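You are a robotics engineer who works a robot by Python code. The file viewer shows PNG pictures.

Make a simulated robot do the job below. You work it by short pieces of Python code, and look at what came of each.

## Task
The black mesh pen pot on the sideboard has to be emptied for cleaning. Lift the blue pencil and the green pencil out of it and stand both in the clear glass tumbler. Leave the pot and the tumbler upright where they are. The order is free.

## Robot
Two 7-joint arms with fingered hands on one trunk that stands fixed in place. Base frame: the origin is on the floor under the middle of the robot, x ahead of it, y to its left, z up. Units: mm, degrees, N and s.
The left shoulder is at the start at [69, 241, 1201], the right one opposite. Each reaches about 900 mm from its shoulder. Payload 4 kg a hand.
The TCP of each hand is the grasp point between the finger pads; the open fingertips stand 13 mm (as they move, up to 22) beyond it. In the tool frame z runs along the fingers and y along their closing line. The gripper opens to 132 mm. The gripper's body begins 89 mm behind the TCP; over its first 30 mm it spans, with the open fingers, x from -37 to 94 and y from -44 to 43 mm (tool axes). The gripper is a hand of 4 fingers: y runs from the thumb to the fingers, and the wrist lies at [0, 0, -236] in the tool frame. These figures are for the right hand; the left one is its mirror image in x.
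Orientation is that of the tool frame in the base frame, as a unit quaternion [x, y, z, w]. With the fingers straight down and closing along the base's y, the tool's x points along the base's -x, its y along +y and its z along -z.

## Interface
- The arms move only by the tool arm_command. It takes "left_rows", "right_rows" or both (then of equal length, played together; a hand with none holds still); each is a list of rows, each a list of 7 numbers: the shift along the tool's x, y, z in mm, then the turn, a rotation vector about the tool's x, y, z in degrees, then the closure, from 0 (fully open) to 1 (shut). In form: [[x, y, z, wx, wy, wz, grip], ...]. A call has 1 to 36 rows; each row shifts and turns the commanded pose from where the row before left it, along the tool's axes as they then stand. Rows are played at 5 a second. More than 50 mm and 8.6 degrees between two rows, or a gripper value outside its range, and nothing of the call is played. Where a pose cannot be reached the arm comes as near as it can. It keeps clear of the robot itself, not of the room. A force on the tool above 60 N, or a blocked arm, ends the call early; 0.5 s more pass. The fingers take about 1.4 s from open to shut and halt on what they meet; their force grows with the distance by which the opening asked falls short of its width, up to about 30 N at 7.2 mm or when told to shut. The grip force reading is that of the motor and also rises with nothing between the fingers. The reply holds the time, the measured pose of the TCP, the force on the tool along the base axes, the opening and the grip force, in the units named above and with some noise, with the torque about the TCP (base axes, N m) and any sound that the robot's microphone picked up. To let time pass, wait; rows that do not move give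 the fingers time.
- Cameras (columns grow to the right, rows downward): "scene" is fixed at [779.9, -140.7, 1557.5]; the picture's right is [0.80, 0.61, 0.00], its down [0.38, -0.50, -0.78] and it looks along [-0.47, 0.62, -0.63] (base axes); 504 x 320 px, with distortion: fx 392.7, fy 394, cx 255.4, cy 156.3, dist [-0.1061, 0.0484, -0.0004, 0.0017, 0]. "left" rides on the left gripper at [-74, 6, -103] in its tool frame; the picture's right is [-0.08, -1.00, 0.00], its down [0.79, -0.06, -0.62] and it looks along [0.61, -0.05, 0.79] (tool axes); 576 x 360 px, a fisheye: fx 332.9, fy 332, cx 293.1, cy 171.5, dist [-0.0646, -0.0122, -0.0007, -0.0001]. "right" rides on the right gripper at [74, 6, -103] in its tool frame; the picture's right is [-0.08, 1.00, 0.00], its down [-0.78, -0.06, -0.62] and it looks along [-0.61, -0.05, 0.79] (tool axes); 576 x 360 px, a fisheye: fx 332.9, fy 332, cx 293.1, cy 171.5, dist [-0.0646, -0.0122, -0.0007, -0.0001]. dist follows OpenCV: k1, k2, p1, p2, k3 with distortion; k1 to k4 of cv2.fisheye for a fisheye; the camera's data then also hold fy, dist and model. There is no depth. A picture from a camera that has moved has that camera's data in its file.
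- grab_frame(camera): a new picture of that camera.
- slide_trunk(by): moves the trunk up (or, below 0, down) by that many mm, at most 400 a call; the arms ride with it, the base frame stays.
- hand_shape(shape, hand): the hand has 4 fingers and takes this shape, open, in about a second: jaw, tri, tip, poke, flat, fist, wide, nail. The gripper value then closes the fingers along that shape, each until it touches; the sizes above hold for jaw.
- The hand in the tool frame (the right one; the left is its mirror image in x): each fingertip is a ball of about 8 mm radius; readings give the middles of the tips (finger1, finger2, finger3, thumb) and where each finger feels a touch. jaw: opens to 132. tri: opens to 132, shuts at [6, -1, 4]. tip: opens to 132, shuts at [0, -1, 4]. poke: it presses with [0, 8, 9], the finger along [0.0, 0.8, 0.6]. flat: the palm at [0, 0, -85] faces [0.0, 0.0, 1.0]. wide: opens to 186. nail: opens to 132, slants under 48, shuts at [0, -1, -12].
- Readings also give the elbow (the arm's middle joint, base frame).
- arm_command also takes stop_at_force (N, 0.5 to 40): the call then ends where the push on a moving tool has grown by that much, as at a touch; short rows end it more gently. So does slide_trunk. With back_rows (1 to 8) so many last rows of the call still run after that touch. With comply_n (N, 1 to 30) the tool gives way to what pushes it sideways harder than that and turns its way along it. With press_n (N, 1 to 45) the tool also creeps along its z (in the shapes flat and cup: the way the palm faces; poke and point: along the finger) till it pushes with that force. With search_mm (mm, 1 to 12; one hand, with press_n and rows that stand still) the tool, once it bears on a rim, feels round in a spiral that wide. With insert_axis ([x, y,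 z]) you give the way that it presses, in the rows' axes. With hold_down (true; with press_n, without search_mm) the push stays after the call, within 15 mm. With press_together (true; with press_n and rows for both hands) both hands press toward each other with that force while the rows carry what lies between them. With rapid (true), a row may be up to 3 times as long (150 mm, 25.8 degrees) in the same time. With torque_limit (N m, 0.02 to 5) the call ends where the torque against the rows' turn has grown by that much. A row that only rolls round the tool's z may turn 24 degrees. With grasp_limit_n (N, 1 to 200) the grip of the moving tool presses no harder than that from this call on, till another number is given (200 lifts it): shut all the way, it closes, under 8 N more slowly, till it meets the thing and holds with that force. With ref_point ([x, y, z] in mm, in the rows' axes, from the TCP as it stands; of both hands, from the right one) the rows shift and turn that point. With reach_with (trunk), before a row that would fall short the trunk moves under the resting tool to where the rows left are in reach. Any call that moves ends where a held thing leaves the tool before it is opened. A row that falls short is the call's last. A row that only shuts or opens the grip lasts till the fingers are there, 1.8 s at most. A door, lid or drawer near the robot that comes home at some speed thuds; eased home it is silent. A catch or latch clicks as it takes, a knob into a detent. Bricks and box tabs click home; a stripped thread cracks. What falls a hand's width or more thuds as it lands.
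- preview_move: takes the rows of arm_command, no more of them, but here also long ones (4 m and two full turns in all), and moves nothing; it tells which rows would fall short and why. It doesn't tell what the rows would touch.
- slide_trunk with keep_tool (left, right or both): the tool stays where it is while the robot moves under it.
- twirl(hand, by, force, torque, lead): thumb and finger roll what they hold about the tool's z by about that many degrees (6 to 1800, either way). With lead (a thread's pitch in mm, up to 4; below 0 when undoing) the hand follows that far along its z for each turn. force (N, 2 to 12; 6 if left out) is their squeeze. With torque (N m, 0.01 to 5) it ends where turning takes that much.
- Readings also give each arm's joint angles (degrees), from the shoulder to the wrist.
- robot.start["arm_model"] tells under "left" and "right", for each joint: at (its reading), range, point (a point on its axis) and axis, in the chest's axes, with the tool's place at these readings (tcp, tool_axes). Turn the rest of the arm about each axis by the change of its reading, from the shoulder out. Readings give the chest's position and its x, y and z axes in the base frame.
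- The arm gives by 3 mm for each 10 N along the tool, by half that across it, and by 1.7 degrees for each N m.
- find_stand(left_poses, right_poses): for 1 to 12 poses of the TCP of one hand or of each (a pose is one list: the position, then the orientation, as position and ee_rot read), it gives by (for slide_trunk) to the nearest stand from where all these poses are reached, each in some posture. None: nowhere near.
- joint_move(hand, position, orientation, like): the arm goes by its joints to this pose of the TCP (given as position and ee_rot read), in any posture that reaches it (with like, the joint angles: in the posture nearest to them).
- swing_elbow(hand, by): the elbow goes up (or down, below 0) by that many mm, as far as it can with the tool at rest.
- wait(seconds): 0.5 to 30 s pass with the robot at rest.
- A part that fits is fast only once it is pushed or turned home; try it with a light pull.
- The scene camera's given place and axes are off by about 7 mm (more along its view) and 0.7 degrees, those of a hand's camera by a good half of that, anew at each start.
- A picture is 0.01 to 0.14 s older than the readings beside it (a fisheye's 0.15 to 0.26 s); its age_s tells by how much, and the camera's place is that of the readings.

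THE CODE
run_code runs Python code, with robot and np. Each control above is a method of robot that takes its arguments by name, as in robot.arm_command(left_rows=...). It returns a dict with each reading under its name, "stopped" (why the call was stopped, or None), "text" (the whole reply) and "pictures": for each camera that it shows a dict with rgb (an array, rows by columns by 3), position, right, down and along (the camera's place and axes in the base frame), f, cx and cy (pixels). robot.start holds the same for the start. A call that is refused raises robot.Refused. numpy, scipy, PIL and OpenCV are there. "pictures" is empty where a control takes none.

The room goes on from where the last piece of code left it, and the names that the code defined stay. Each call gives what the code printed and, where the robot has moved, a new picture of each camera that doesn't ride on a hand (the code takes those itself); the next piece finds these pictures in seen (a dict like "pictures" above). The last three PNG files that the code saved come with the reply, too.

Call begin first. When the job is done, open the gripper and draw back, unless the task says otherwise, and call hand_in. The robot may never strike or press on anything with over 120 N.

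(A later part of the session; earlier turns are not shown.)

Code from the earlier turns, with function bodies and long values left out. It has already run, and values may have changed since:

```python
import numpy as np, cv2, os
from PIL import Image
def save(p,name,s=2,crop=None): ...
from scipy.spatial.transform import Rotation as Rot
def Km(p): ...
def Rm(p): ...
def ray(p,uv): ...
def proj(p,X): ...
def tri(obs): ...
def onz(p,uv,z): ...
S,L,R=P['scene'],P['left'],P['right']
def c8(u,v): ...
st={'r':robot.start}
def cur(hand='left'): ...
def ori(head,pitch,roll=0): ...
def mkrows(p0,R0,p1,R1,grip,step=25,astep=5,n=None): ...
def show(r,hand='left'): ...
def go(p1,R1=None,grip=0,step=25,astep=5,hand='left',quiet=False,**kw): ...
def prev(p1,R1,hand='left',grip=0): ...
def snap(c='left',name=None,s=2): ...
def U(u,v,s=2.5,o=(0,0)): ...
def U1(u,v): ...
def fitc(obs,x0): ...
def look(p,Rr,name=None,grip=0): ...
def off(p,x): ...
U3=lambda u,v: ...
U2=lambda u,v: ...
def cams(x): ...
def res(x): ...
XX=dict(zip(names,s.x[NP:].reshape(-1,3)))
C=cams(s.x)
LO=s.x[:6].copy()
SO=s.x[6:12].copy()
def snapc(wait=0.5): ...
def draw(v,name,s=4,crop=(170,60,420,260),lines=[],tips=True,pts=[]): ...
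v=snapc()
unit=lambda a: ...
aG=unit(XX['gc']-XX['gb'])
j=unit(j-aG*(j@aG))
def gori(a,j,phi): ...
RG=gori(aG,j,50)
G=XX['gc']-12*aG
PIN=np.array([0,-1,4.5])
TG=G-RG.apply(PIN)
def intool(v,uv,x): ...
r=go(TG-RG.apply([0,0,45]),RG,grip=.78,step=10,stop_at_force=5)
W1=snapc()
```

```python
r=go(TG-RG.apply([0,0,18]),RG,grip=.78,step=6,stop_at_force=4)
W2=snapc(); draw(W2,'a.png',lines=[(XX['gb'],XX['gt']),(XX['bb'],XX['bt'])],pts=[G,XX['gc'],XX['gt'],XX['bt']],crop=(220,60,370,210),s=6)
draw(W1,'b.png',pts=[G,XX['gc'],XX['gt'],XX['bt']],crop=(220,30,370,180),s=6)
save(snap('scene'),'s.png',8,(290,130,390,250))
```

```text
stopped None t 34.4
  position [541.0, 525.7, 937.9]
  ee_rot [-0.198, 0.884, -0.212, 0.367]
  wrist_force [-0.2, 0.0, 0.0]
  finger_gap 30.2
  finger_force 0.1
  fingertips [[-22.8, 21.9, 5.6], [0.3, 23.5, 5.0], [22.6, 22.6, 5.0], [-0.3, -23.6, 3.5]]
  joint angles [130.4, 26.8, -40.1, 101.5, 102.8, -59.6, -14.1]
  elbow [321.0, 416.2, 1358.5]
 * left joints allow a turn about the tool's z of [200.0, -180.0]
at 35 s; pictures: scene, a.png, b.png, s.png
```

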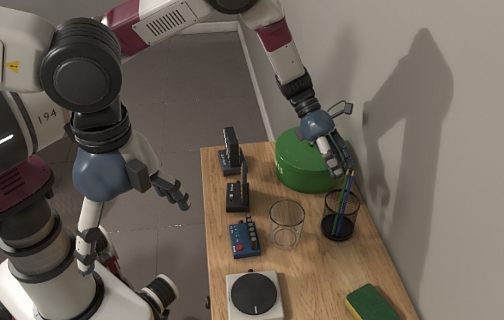

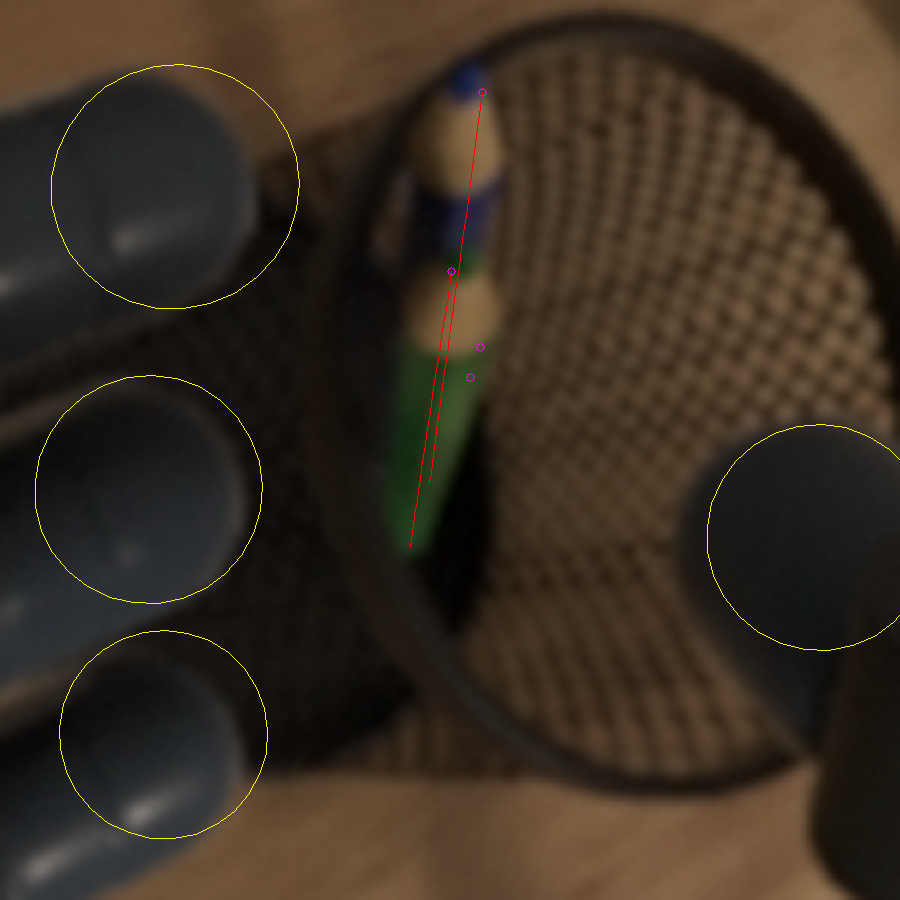

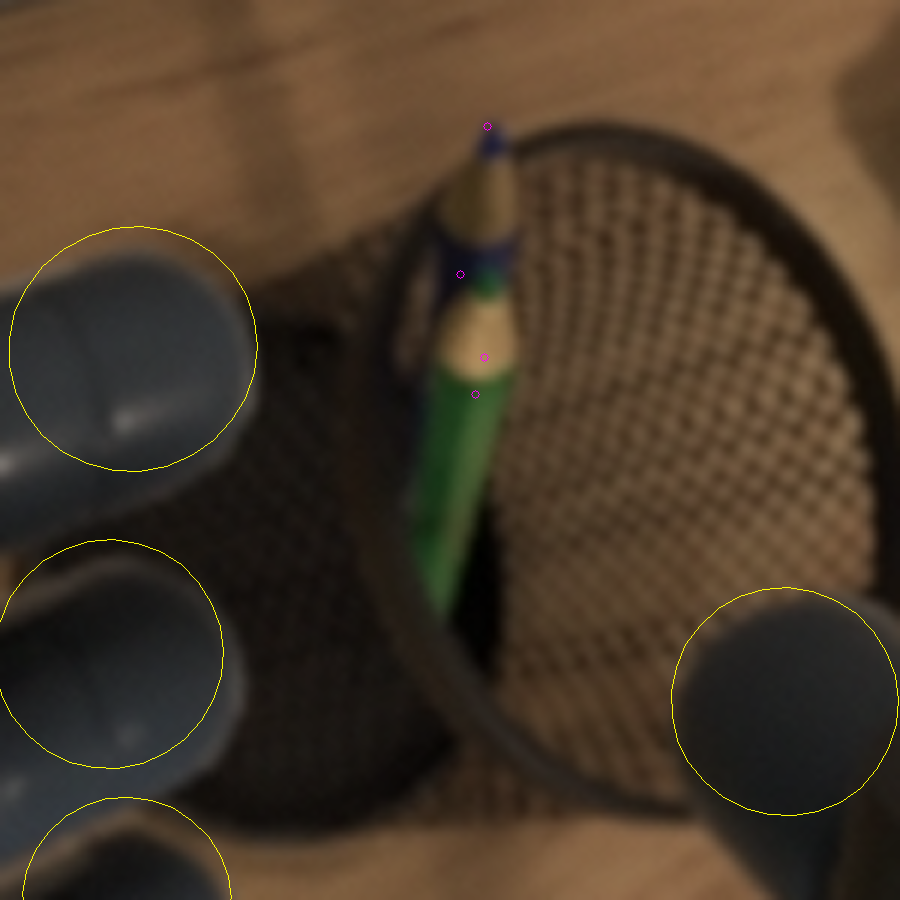

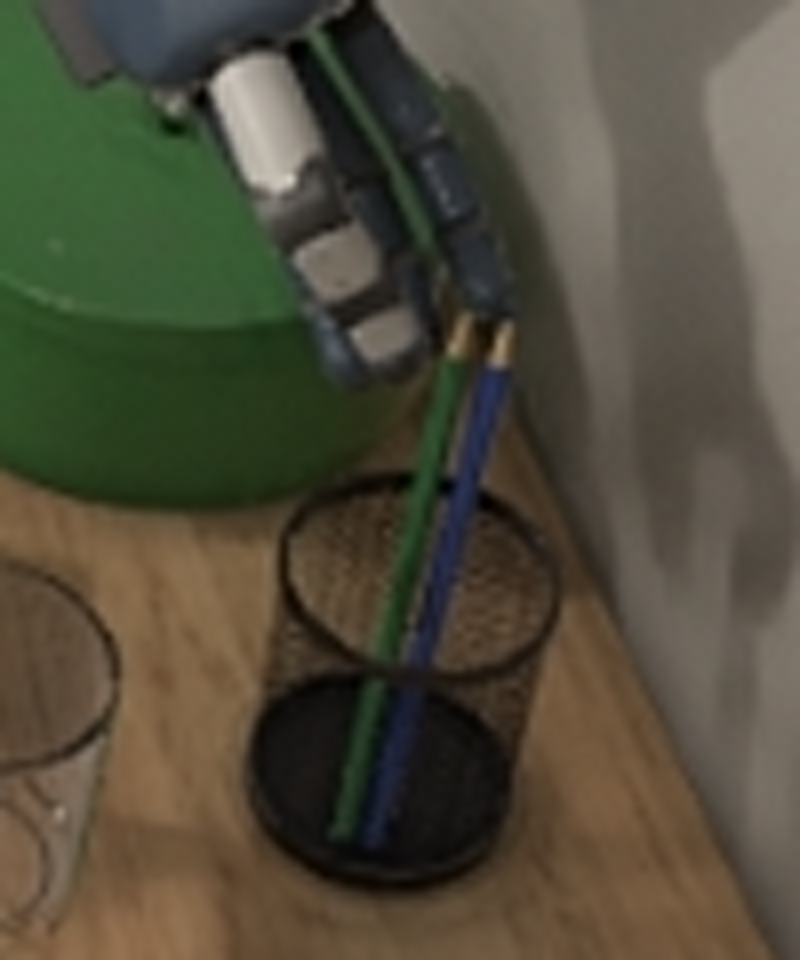

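```python
p,Rc=cur()
r=robot.arm_command(left_rows=[[0,0,6,0,0,0,.78]]*3,stop_at_force=4); st['r']=r; show(r)
W3=snapc(); draw(W3,'a.png',crop=(220,60,370,210),s=6,tips=False)
save(snap('scene'),'s.png',8,(290,130,390,250)); print(TG)
```

```text
stopped None t 36.0
  position [554.0, 522.5, 925.8]
  ee_rot [-0.199, 0.884, -0.211, 0.365]
  wrist_force [0.3, 0.2, -0.2]
  finger_gap 30.2
  finger_force 0.0
  fingertips [[-22.8, 21.9, 5.6], [0.3, 23.5, 5.0], [22.6, 22.6, 5.0], [-0.3, -23.6, 3.5]]
  joint angles [128.2, 27.1, -37.6, 99.4, 104.0, -58.2, -14.0]
  elbow [327.0, 415.1, 1350.0]
 * left joints allow a turn about the tool's z of [200.0, -190.0]
[553.97279218 522.88960714 924.82893755]
at 37 s; pictures: scene, a.png, s.png
```

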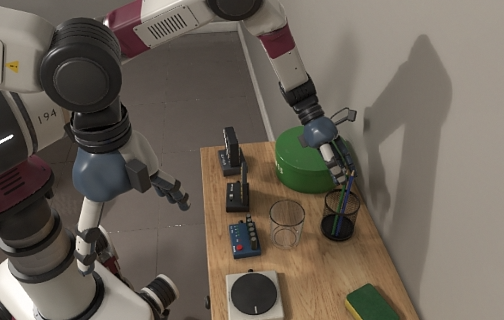

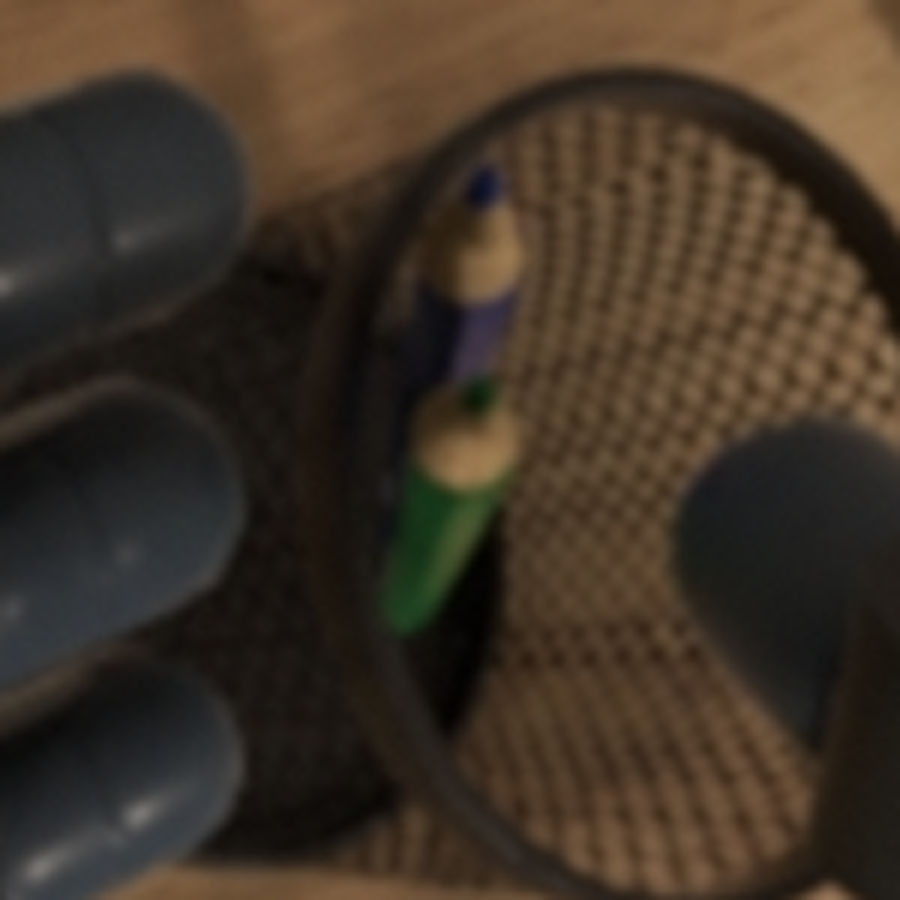

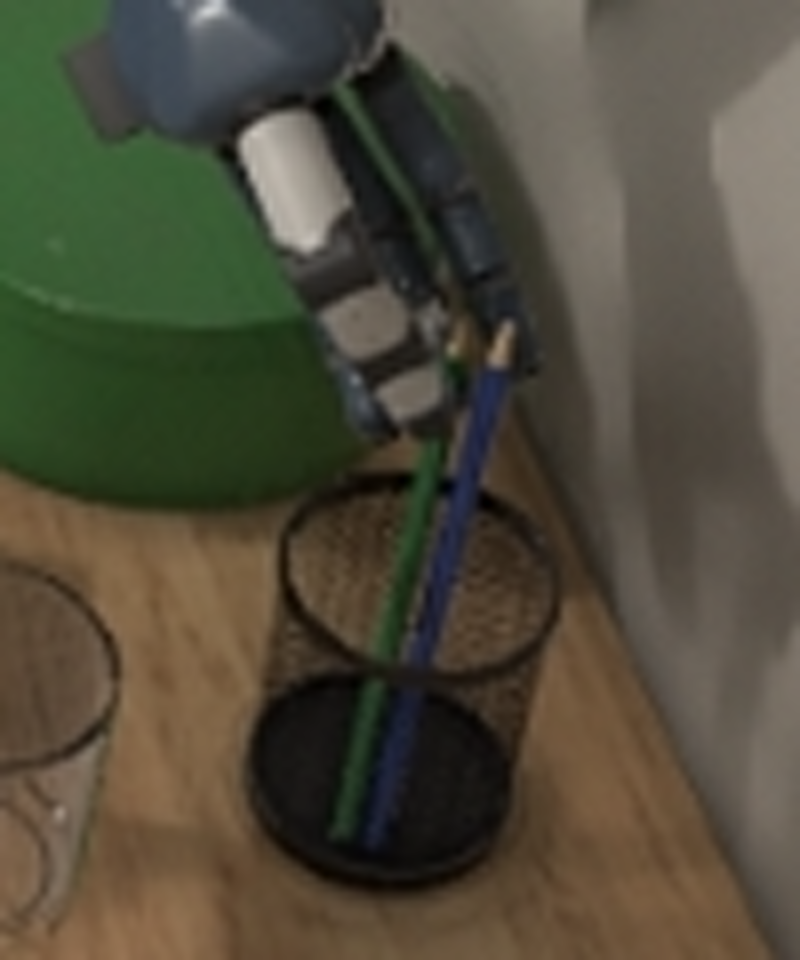

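```python
r=robot.arm_command(left_rows=[[-0.766*3.2,-0.7,0.643*3.2,0,0,0,.78],[0,0,0,0,0,0,.78]]); st['r']=r; show(r)
r=robot.arm_command(left_rows=[[0,0,0,0,0,0,.86]]*2); st['r']=r; show(r)
W4=snapc(); draw(W4,'a.png',crop=(220,60,370,210),s=6,tips=False)
save(snap('scene'),'s.png',8,(290,130,390,250))
```

```text
stopped None t 37.0
  position [556.3, 522.2, 926.5]
  ee_rot [-0.201, 0.884, -0.21, 0.365]
  wrist_force [1.1, 0.3, 0.2]
  finger_gap 30.2
  finger_force 0.1
  fingertips [[-22.8, 21.9, 5.6], [0.3, 23.5, 5.0], [22.6, 22.6, 5.0], [-0.3, -23.6, 3.5]]
  joint angles [128.2, 27.0, -37.4, 98.9, 103.9, -58.0, -13.4]
  elbow [328.0, 415.2, 1348.3]
 * left joints allow a turn about the tool's z of [200.0, -180.0]
stopped None t 38.1
  position [556.2, 522.3, 926.6]
  ee_rot [-0.201, 0.884, -0.21, 0.365]
  wrist_force [0.3, 0.6, -0.2]
  finger_gap 16.8
  finger_force 0.1
  fingertips [[-23.2, 16.0, 4.8], [-0.3, 15.1, 6.2], [22.8, 15.6, 4.7], [0.0, -14.3, 2.1]]
  joint angles [128.2, 27.0, -37.4, 98.9, 103.9, -58.0, -13.4]
  elbow [328.0, 415.2, 1348.3]
 * left_mean force [0.0, -0.05, -0.28]
 * right_mean force [-0.01, 0.19, -0.23]
 * left joints allow a turn about the tool's z of [200.0, -180.0]
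at 39 s; pictures: scene, a.png, s.png
```

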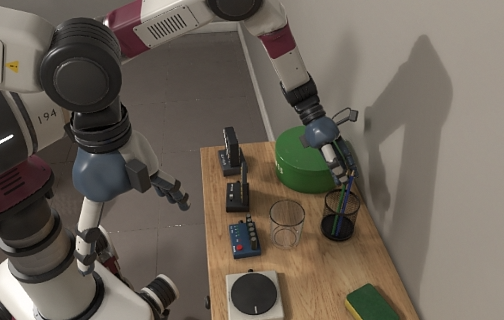

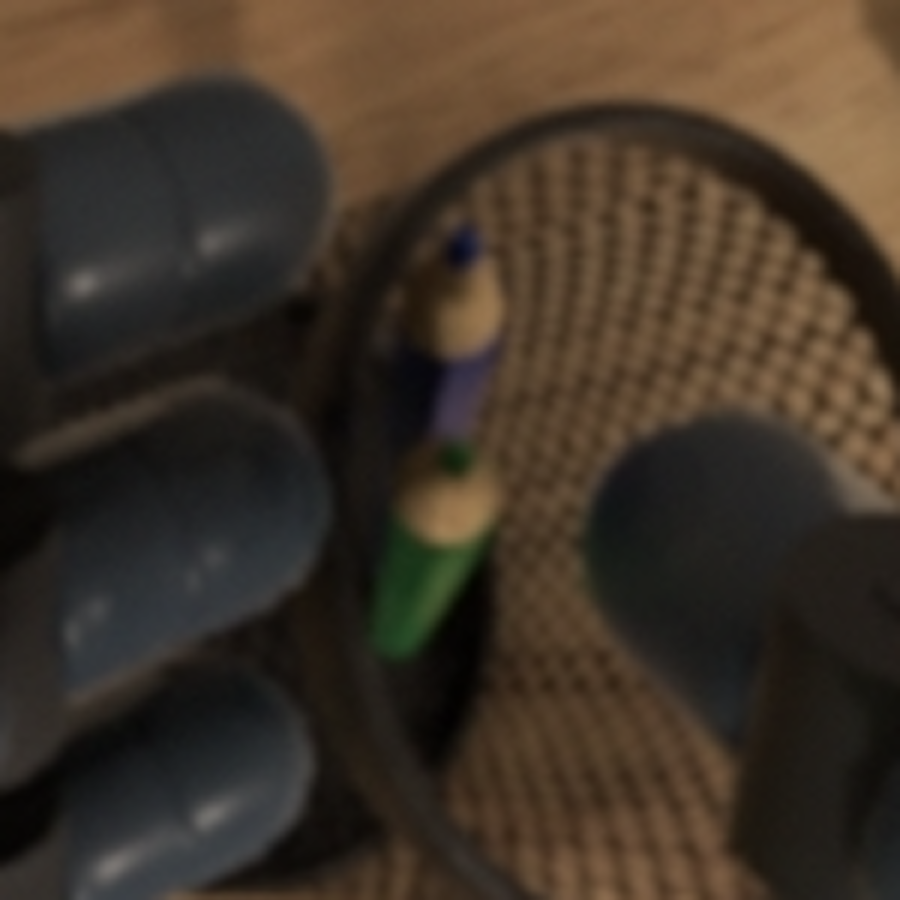

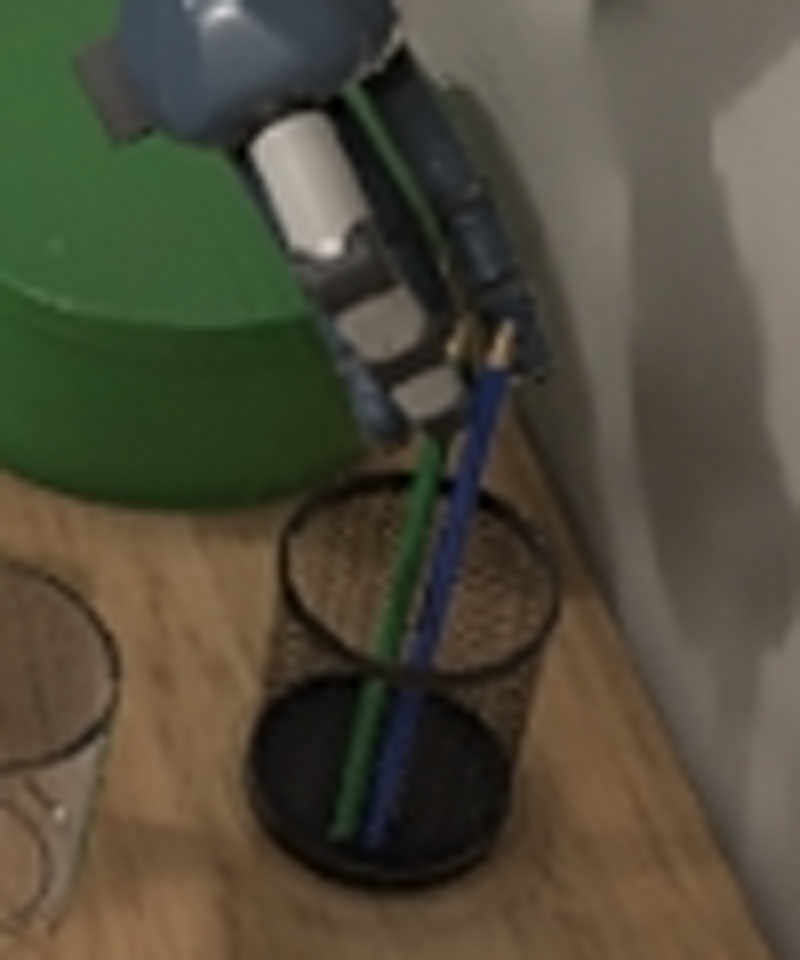

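```python
r=robot.arm_command(left_rows=[[0,0,0,0,0,0,1.0]]*3,grasp_limit_n=7); st['r']=r; show(r)
W5=snapc(); show(st['r']); draw(W5,'a.png',crop=(220,60,370,210),s=6,tips=False)
save(snap('scene'),'s.png',8,(290,130,390,250))
```

```text
stopped None t 40.3
  position [556.2, 522.3, 926.5]
  ee_rot [-0.201, 0.884, -0.21, 0.365]
  wrist_force [0.4, -0.8, 0.5]
  finger_gap 3.4
  finger_force 7.1
  fingertips [[-22.8, 4.9, 4.3], [0.3, 10.0, 5.7], [22.7, 4.8, 4.2], [-0.2, -11.3, 3.3]]
  joint angles [128.2, 27.0, -37.4, 98.9, 103.9, -57.9, -13.4]
  elbow [328.0, 415.2, 1348.3]
 * left_mean force [-0.09, -0.01, -0.11]
 * left_touch [None, [0.2, 4.1, 4.9], None, [-0.8, -2.4, 4.6]]
 * right_mean force [0.15, -0.25, 0.09]
 * left joints allow a turn about the tool's z of [200.0, -180.0]
stopped None t 40.8
  position [556.2, 522.3, 926.5]
  ee_rot [-0.201, 0.884, -0.21, 0.365]
  wrist_force [0.0, -1.0, -0.7]
  finger_gap 3.4
  finger_force 6.6
  fingertips [[-22.8, 4.9, 4.3], [0.3, 10.0, 5.7], [22.7, 4.8, 4.2], [-0.2, -11.3, 3.3]]
  joint angles [128.2, 27.0, -37.4, 98.9, 103.9, -57.9, -13.4]
  elbow [328.0, 415.2, 1348.3]
 * left_mean force [0.24, -0.17, -0.24]
 * left_touch [None, [-0.1, 3.7, 4.4], None, [-0.7, -2.9, 3.6]]
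 * right_mean force [-0.25, 0.03, -0.1]
at 41 s; pictures: scene, a.png, s.png
```

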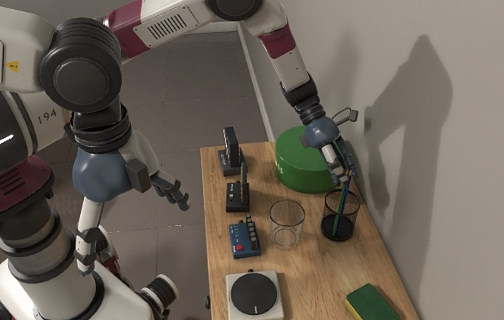

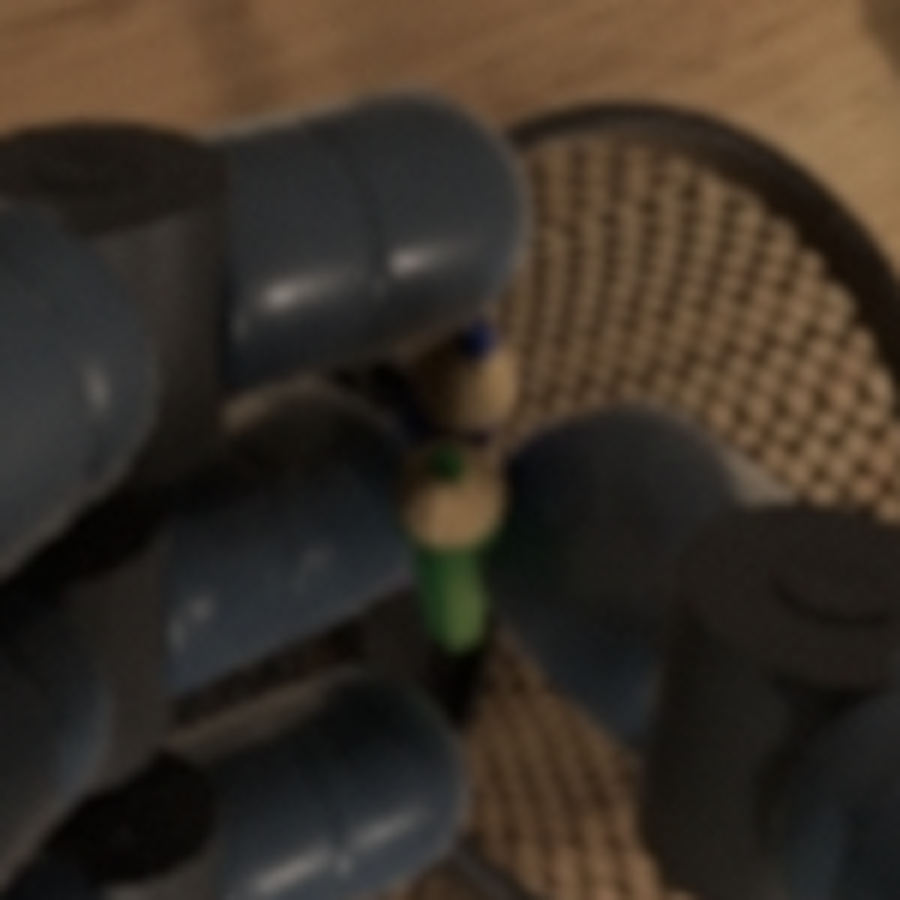

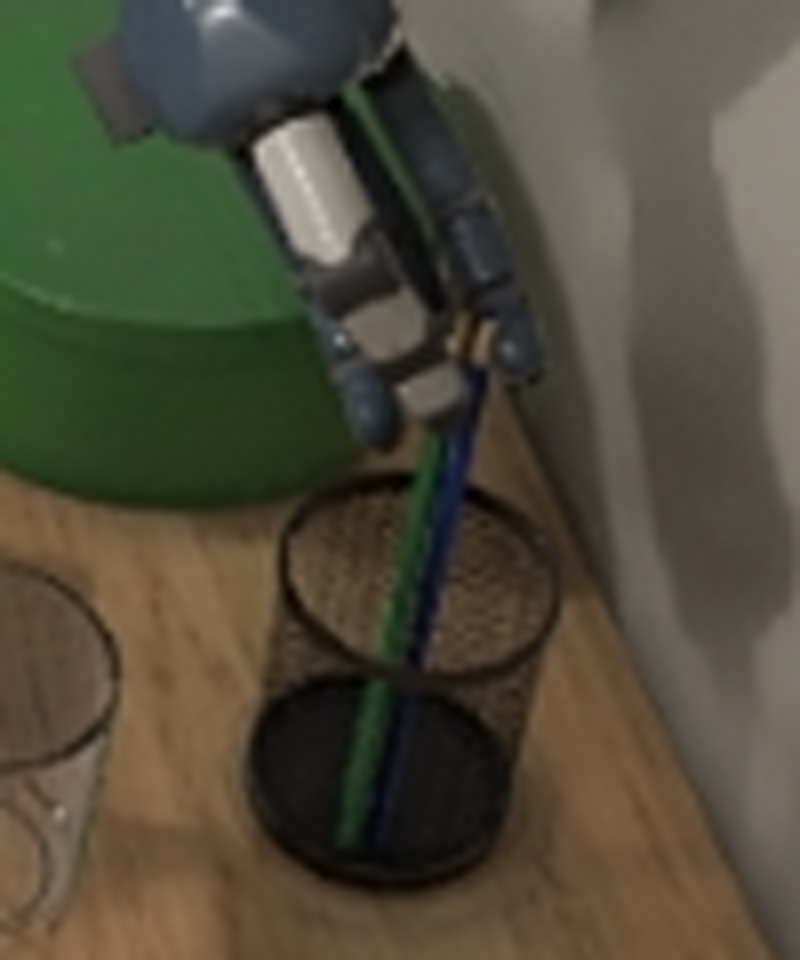

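```python
p,Rc=cur()
r=go(p+20*aG,Rc,grip=1,step=4,stop_at_force=5)
W6=snapc(); draw(W6,'a.png',crop=(220,60,370,210),s=6,tips=False)
save(snap('scene'),'s.png',8,(290,130,390,250))
```

```text
stopped None t 42.4
  position [555.1, 531.4, 944.9]
  ee_rot [-0.201, 0.884, -0.21, 0.365]
  wrist_force [-0.1, 0.6, -0.1]
  finger_gap 3.4
  finger_force 7.1
  fingertips [[-22.8, 4.9, 4.3], [0.3, 10.0, 5.7], [22.7, 4.8, 4.2], [-0.2, -11.3, 3.3]]
  joint angles [130.3, 26.9, -39.5, 98.6, 101.3, -58.5, -11.1]
  elbow [321.2, 413.5, 1355.4]
 * left_touch [None, [0.0, 4.1, 5.3], None, [-0.4, -3.0, 4.4]]
 * left joints allow a turn about the tool's z of [200.0, -180.0]
at 43 s; pictures: scene, a.png, s.png
```

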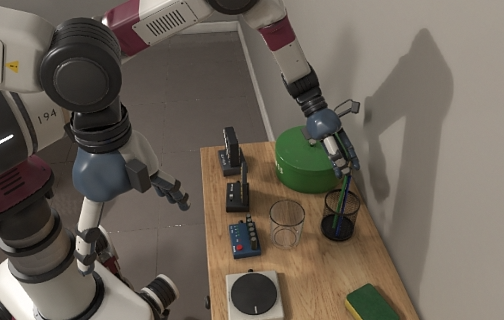

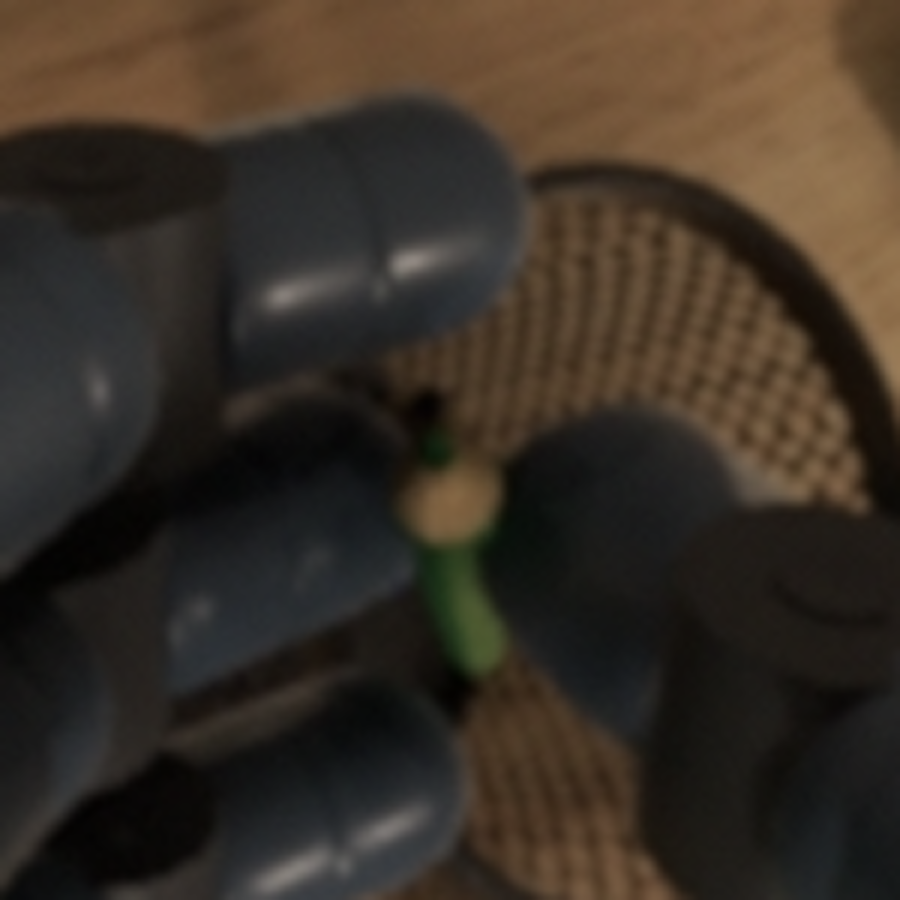

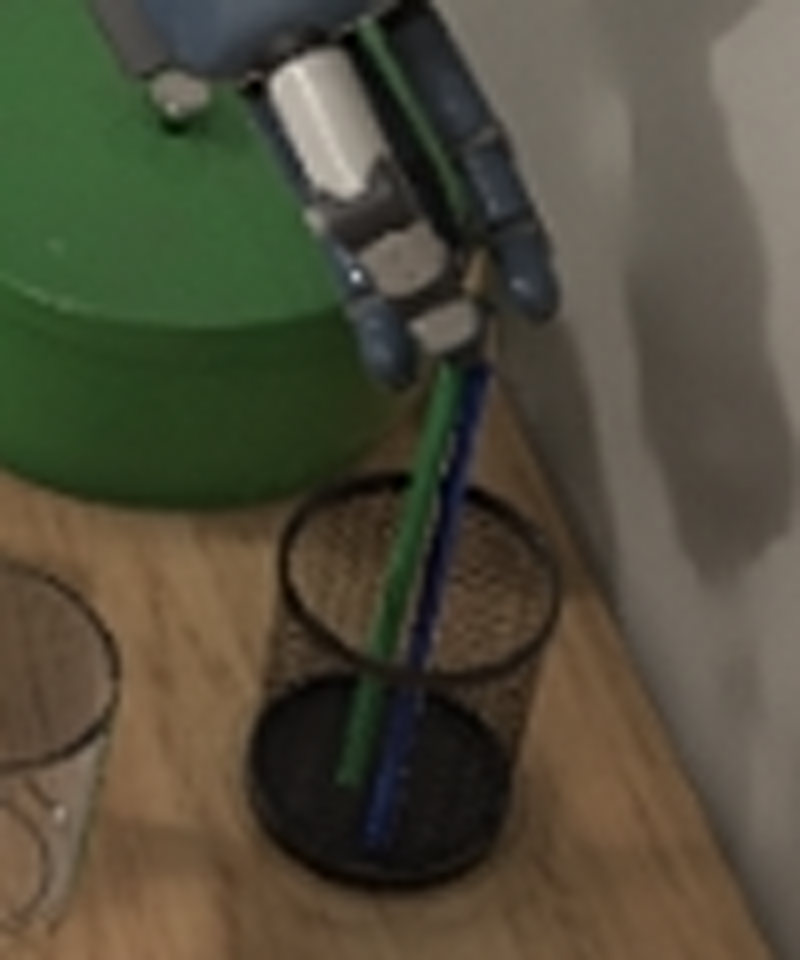

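```python
SC=off(S,SO)
def endtool(v,uv,Lp=139):
    o,d=ray(v,uv); o=v['R'].inv().apply(o-v['tcp']); d=v['R'].inv().apply(d); c=np.array([0,0.5,4.5])
    b=(o-c)@d; t=-b+np.sqrt(b*b-((o-c)@(o-c)-Lp*Lp)); return o+t*d
uvh=U(482,655,6,(220,60))
E=endtool(W6,uvh); print(E, W6['tcp']+W6['R'].apply(E), tri([(W6,uvh),(SC,U(347,778,8,(290,130)))]))
PIN=np.array([0,0.5,4.5])
p,Rc=cur(); a=unit(Rc.apply(PIN-E)); print('axis',a)
def align(a,b):
    c=np.cross(a,b); return Rot.from_rotvec(unit(c)*np.arctan2(np.linalg.norm(c),a@b))
RU=align(a,np.array([0,0,1.]))*Rc; print(RU.as_matrix().T.round(2))
Ew=p+Rc.apply(E)
def path(poses,grip,**kw):
    p0,R0=cur(); rows=[]
    for p1,R1 in poses:
        rows+=mkrows(p0,R0,p1,R1,grip,n=1); p0,R0=np.array(p1),R1
    return rows
from scipy.spatial.transform import Slerp
def viaE(E,E1,R1,n):
    p,Rc=cur(); E0=p+Rc.apply(E); sl=Slerp([0,1],Rot.concatenate([Rc,R1]))
    return [(E0+(np.array(E1)-E0)*t-sl(t).apply(E),sl(t)) for t in np.linspace(0,1,n+1)[1:]]
ps=viaE(E,[562,468,865],RU,12)
for q,Rq in ps[::3]+ps[-1:]: print(q.round(),(q+Rq.apply(E)).round())
print(robot.preview_move(left_rows=path(ps,1))['text'])
```

```text
[ 93.27993337 -10.23205934 106.99232621] [574.54799159 451.46643752 828.72466681] (array([574.6, 452.3, 829.8]), [0.3, 0.3])
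axis [-0.11627763  0.57149417  0.81232624]
[[-0.73 -0.12 -0.67]
 [-0.23  0.97  0.08]
 [ 0.64  0.21 -0.74]]
[555. 527. 952.] [574. 453. 832.]
[556. 512. 971.] [570. 457. 841.]
[557. 495. 988.] [567. 461. 850.]
[ 558.  478. 1001.] [564. 465. 859.]
[ 559.  467. 1007.] [562. 468. 865.]
every row is in reach
left fingertips at the last pose, as now bent (base frame): [[576.0, 476.0, 1019.0], [559.0, 479.0, 1003.0], [542.0, 471.0, 988.0], [562.0, 458.0, 1003.0]]
at 43 s; pictures: scene
```

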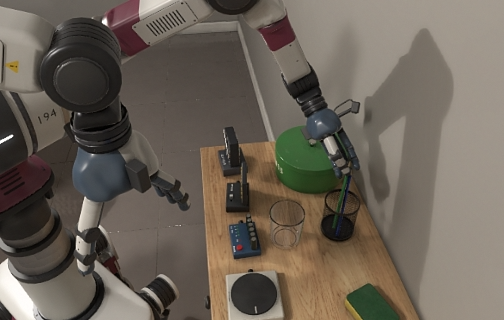

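```python
p,Rc=cur()
r=go(p+22*a-6*j,Rc,grip=1,step=5,stop_at_force=5,quiet=True); print(r['stopped'],r['left_position'])
ps=viaE(E,[562,470,880],RU,14)
r=robot.arm_command(left_rows=path(ps,1)); st['r']=r; show(r)
p,Rc=cur()
r=go(p+[0,0,55],Rc,grip=1,step=10)
W7=snapc(); draw(W7,'a.png',crop=(170,60,420,300),s=4,tips=False)
S7=snap('scene'); save(S7,'s.png',6,(250,90,390,260))
```

```text
None [544.7, 544.1, 961.2]
stopped None t 47.6
  position [558.5, 467.4, 1022.8]
  ee_rot [-0.092, 0.927, 0.076, 0.355]
  wrist_force [0.2, -0.5, -0.5]
  finger_gap 4.0
  finger_force 7.1
  fingertips [[-22.8, 4.9, 4.3], [0.4, 9.0, 4.8], [22.7, 4.8, 4.2], [-0.2, -11.3, 3.3]]
  joint angles [137.5, -9.8, -42.7, 120.5, 125.8, -39.5, -29.5]
  elbow [333.6, 202.3, 1421.4]
 * left_touch [None, [0.3, 3.2, 5.2], None, [-0.7, -4.0, 3.5]]
 * left joints allow a turn about the tool's z of [30.0, -260.0]
stopped None t 49.2
  position [561.4, 469.4, 1076.8]
  ee_rot [-0.093, 0.927, 0.076, 0.355]
  wrist_force [0.2, 0.3, -0.2]
  finger_gap 4.0
  finger_force 7.0
  fingertips [[-22.8, 4.9, 4.3], [0.4, 9.0, 4.8], [22.7, 4.8, 4.2], [-0.2, -11.3, 3.3]]
  joint angles [146.4, -9.8, -42.6, 119.5, 112.7, -34.5, -20.3]
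  elbow [297.4, 202.4, 1458.1]
 * left_touch [None, [0.6, 3.7, 5.0], None, [-1.4, -4.5, 3.6]]
 * left joints allow a turn about the tool's z of [40.0, -260.0]
at 50 s; pictures: scene, a.png, s.png
```

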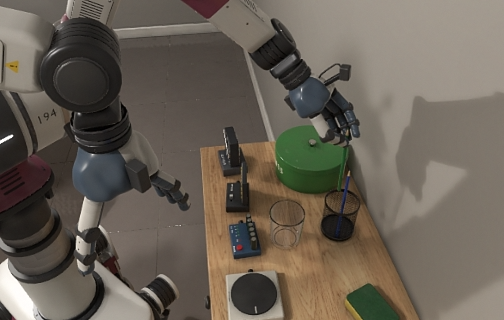

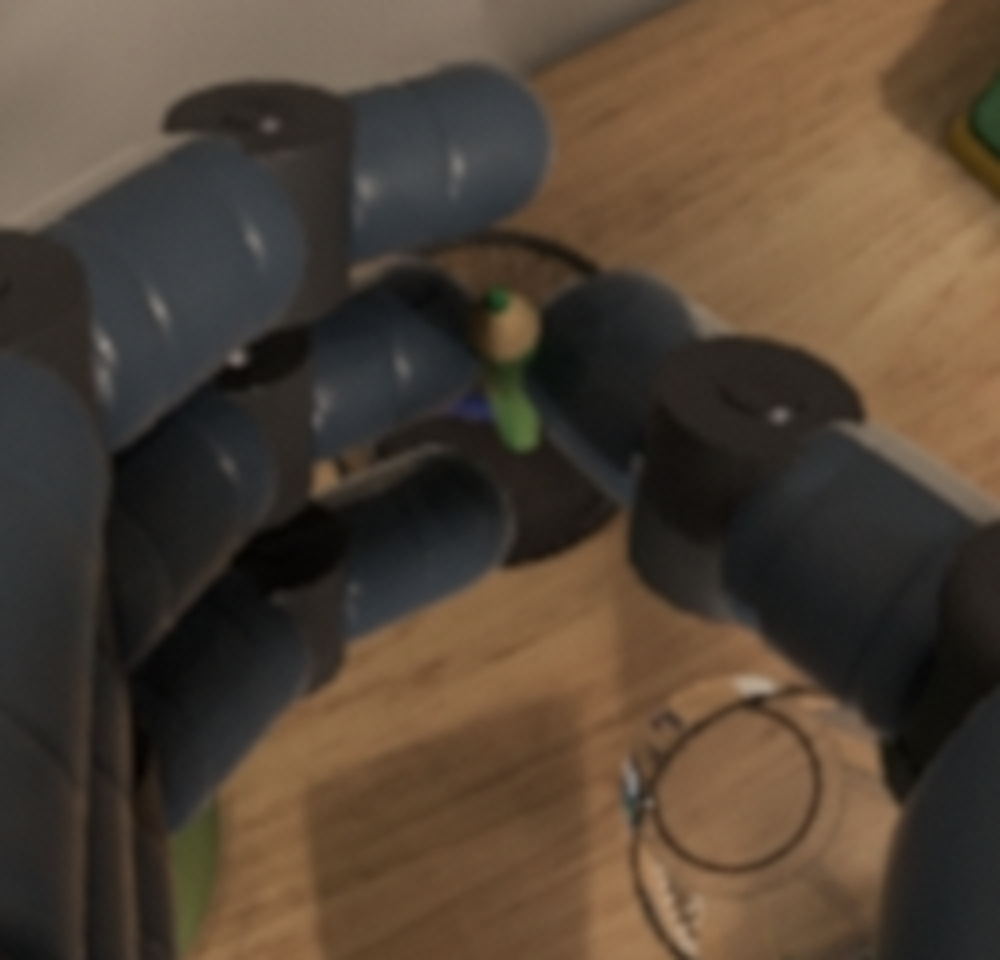

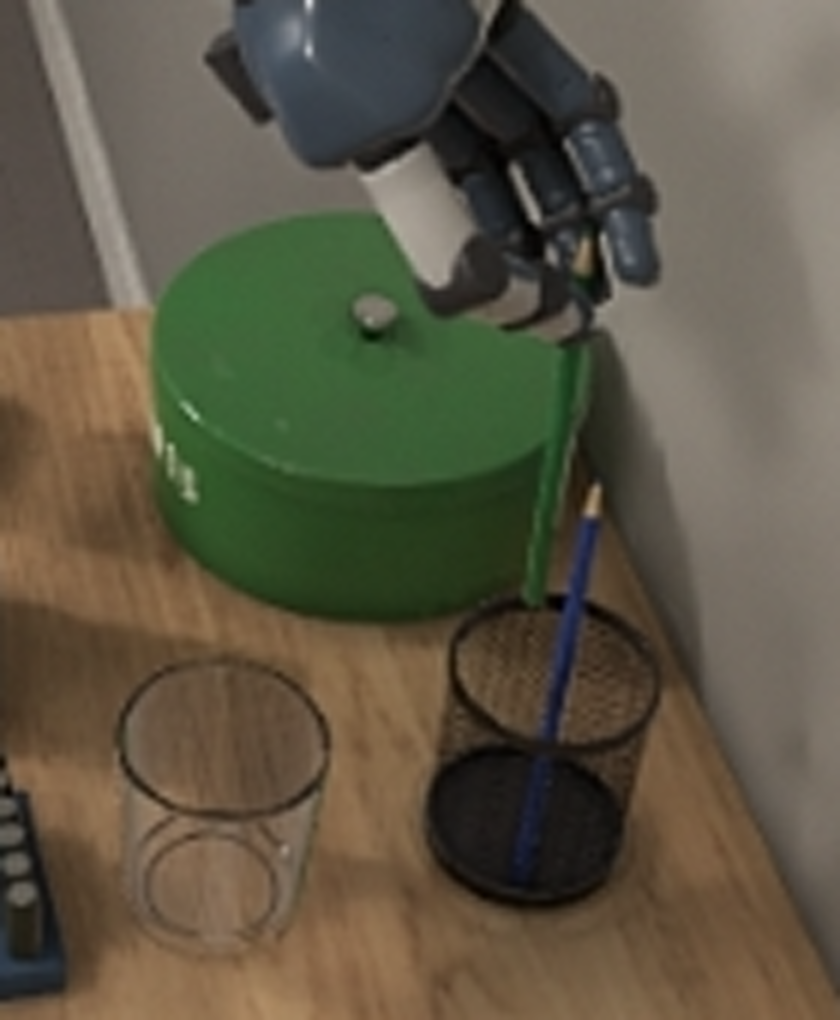

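```python
uvh=U(520,435,4,(170,60))
E=endtool(W7,uvh); print(E, W7['tcp']+W7['R'].apply(E), tri([(W7,uvh),(SC,U(535,598,6,(250,90)))]))
TC=np.array([490.3,377.8,0]); jh=unit([j[0],j[1],0]); d1=np.array([-jh[1],jh[0],0])
p,Rc=cur()
ps=viaE(E,TC+[0,0,925],Rc,10)
print(robot.preview_move(left_rows=path(ps,1))['text'])
r=robot.arm_command(left_rows=path(ps,1)); st['r']=r; show(r)
W8=snapc(); draw(W8,'a.png',crop=(170,60,420,300),s=4,tips=False,pts=[TC+[0,0,888],TC+[0,0,802]])
S8=snap('scene'); save(S8,'s.png',6,(230,90,390,260))
```

```text
[ 92.22253022 -12.701619   107.65872322] [566.12681493 468.41284751 934.65850919] (array([565.6, 468.2, 936.5]), [0.5, 0.5])
every row is in reach
left fingertips at the last pose, as now bent (base frame): [[504.0, 385.0, 1081.0], [487.0, 387.0, 1065.0], [470.0, 380.0, 1050.0], [490.0, 367.0, 1065.0]]
stopped None t 52.6
  position [484.8, 375.8, 1067.7]
  ee_rot [-0.093, 0.927, 0.077, 0.356]
  wrist_force [0.1, 0.0, 0.5]
  finger_gap 4.0
  finger_force 7.0
  fingertips [[-22.8, 4.9, 4.3], [0.4, 9.0, 4.8], [22.7, 4.8, 4.2], [-0.2, -11.3, 3.3]]
  joint angles [159.4, -16.9, -29.4, 140.9, 134.7, -30.8, -40.1]
  elbow [232.8, 156.9, 1489.4]
 * left_touch [None, [0.8, 4.1, 5.1], None, [-1.6, -3.5, 3.8]]
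 * left joints allow a turn about the tool's z of [0.0, -250.0]
at 53 s; pictures: scene, a.png, s.png
```

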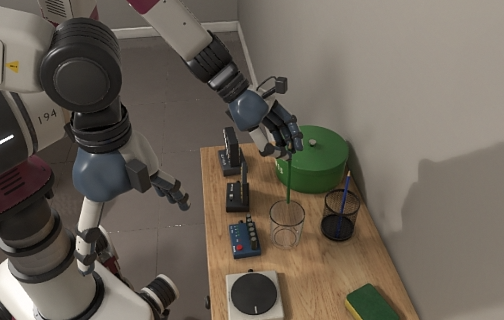

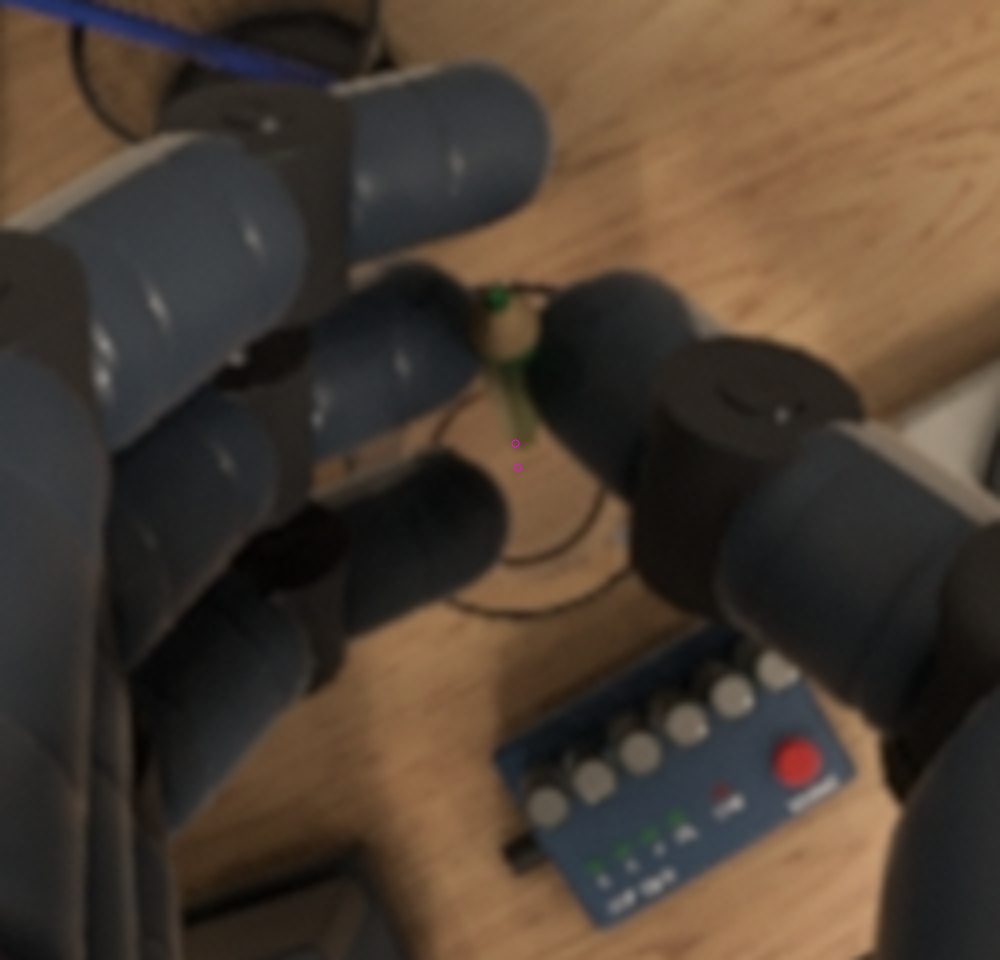

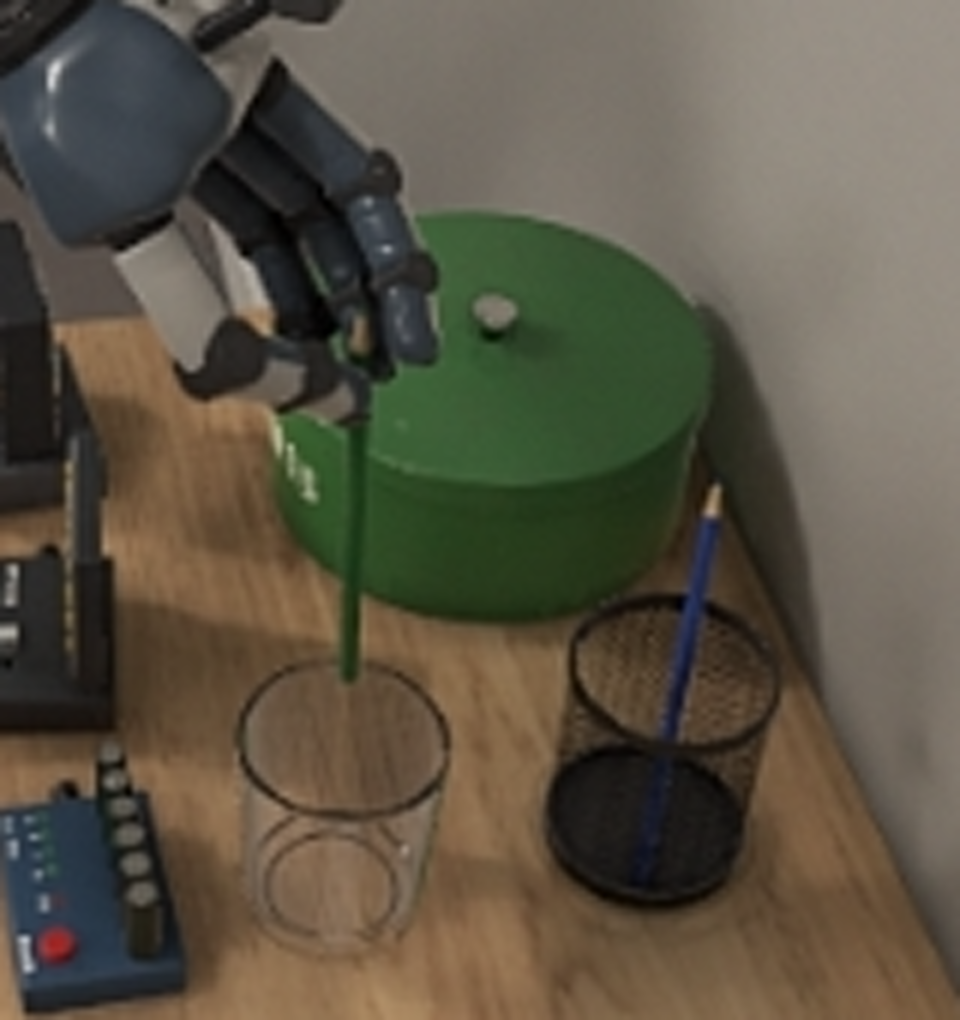

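```python
p,Rc=cur()
ps=viaE(E,TC+[0,0,865],Rc,6)
print(robot.preview_move(left_rows=path(ps,1))['text'])
r=robot.arm_command(left_rows=path(ps,1)); st['r']=r; print(r['stopped'],r['left_position'],r['left_joint angles'])
p,Rc=cur(); a=unit(Rc.apply(PIN-E))
at=np.cos(np.radians(24))*np.array([0,0,1.])+np.sin(np.radians(24))*d1
RT=align(a,at)*Rc
ps=viaE(E,TC-16*d1+3*jh+[0,0,825],RT,10)
pv=robot.preview_move(left_rows=path(ps,1))['text']; print(pv)
if 'every row' in pv:
    r=robot.arm_command(left_rows=path(ps,1),stop_at_force=4); st['r']=r; show(r)
W9=snapc(); draw(W9,'a.png',crop=(170,60,420,300),s=4,tips=False)
S9=snap('scene'); save(S9,'s.png',8,(240,130,370,260))
print(W9['tcp']+W9['R'].apply(E))
```

```text
every row is in reach
left fingertips at the last pose, as now bent (base frame): [[505.0, 388.0, 1020.0], [488.0, 389.0, 1004.0], [471.0, 382.0, 989.0], [491.0, 369.0, 1004.0]]
None [486.2, 378.5, 1006.1] [146.7, -16.3, -29.9, 141.0, 147.7, -40.9, -48.8]
every row is in reach
left fingertips at the last pose, as now bent (base frame): [[497.0, 432.0, 967.0], [482.0, 426.0, 950.0], [467.0, 414.0, 937.0], [485.0, 408.0, 958.0]]
stopped None t 57.8
  position [480.3, 418.4, 957.1]
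  ee_rot [-0.164, 0.907, -0.108, 0.372]
  wrist_force [0.3, 0.7, -0.3]
  finger_gap 4.0
  finger_force 7.2
  fingertips [[-22.8, 4.9, 4.3], [0.4, 9.0, 4.8], [22.7, 4.8, 4.2], [-0.2, -11.3, 3.3]]
  joint angles [141.5, 13.8, -35.3, 132.8, 127.9, -53.0, -46.0]
  elbow [313.5, 339.2, 1424.6]
 * left_touch [None, [0.3, 3.3, 5.9], None, [-0.6, -4.4, 3.5]]
 * left joints allow a turn about the tool's z of [160.0, -280.0]
[497.92796848 363.85925372 826.91260918]
at 58 s; pictures: scene, a.png, s.png
```

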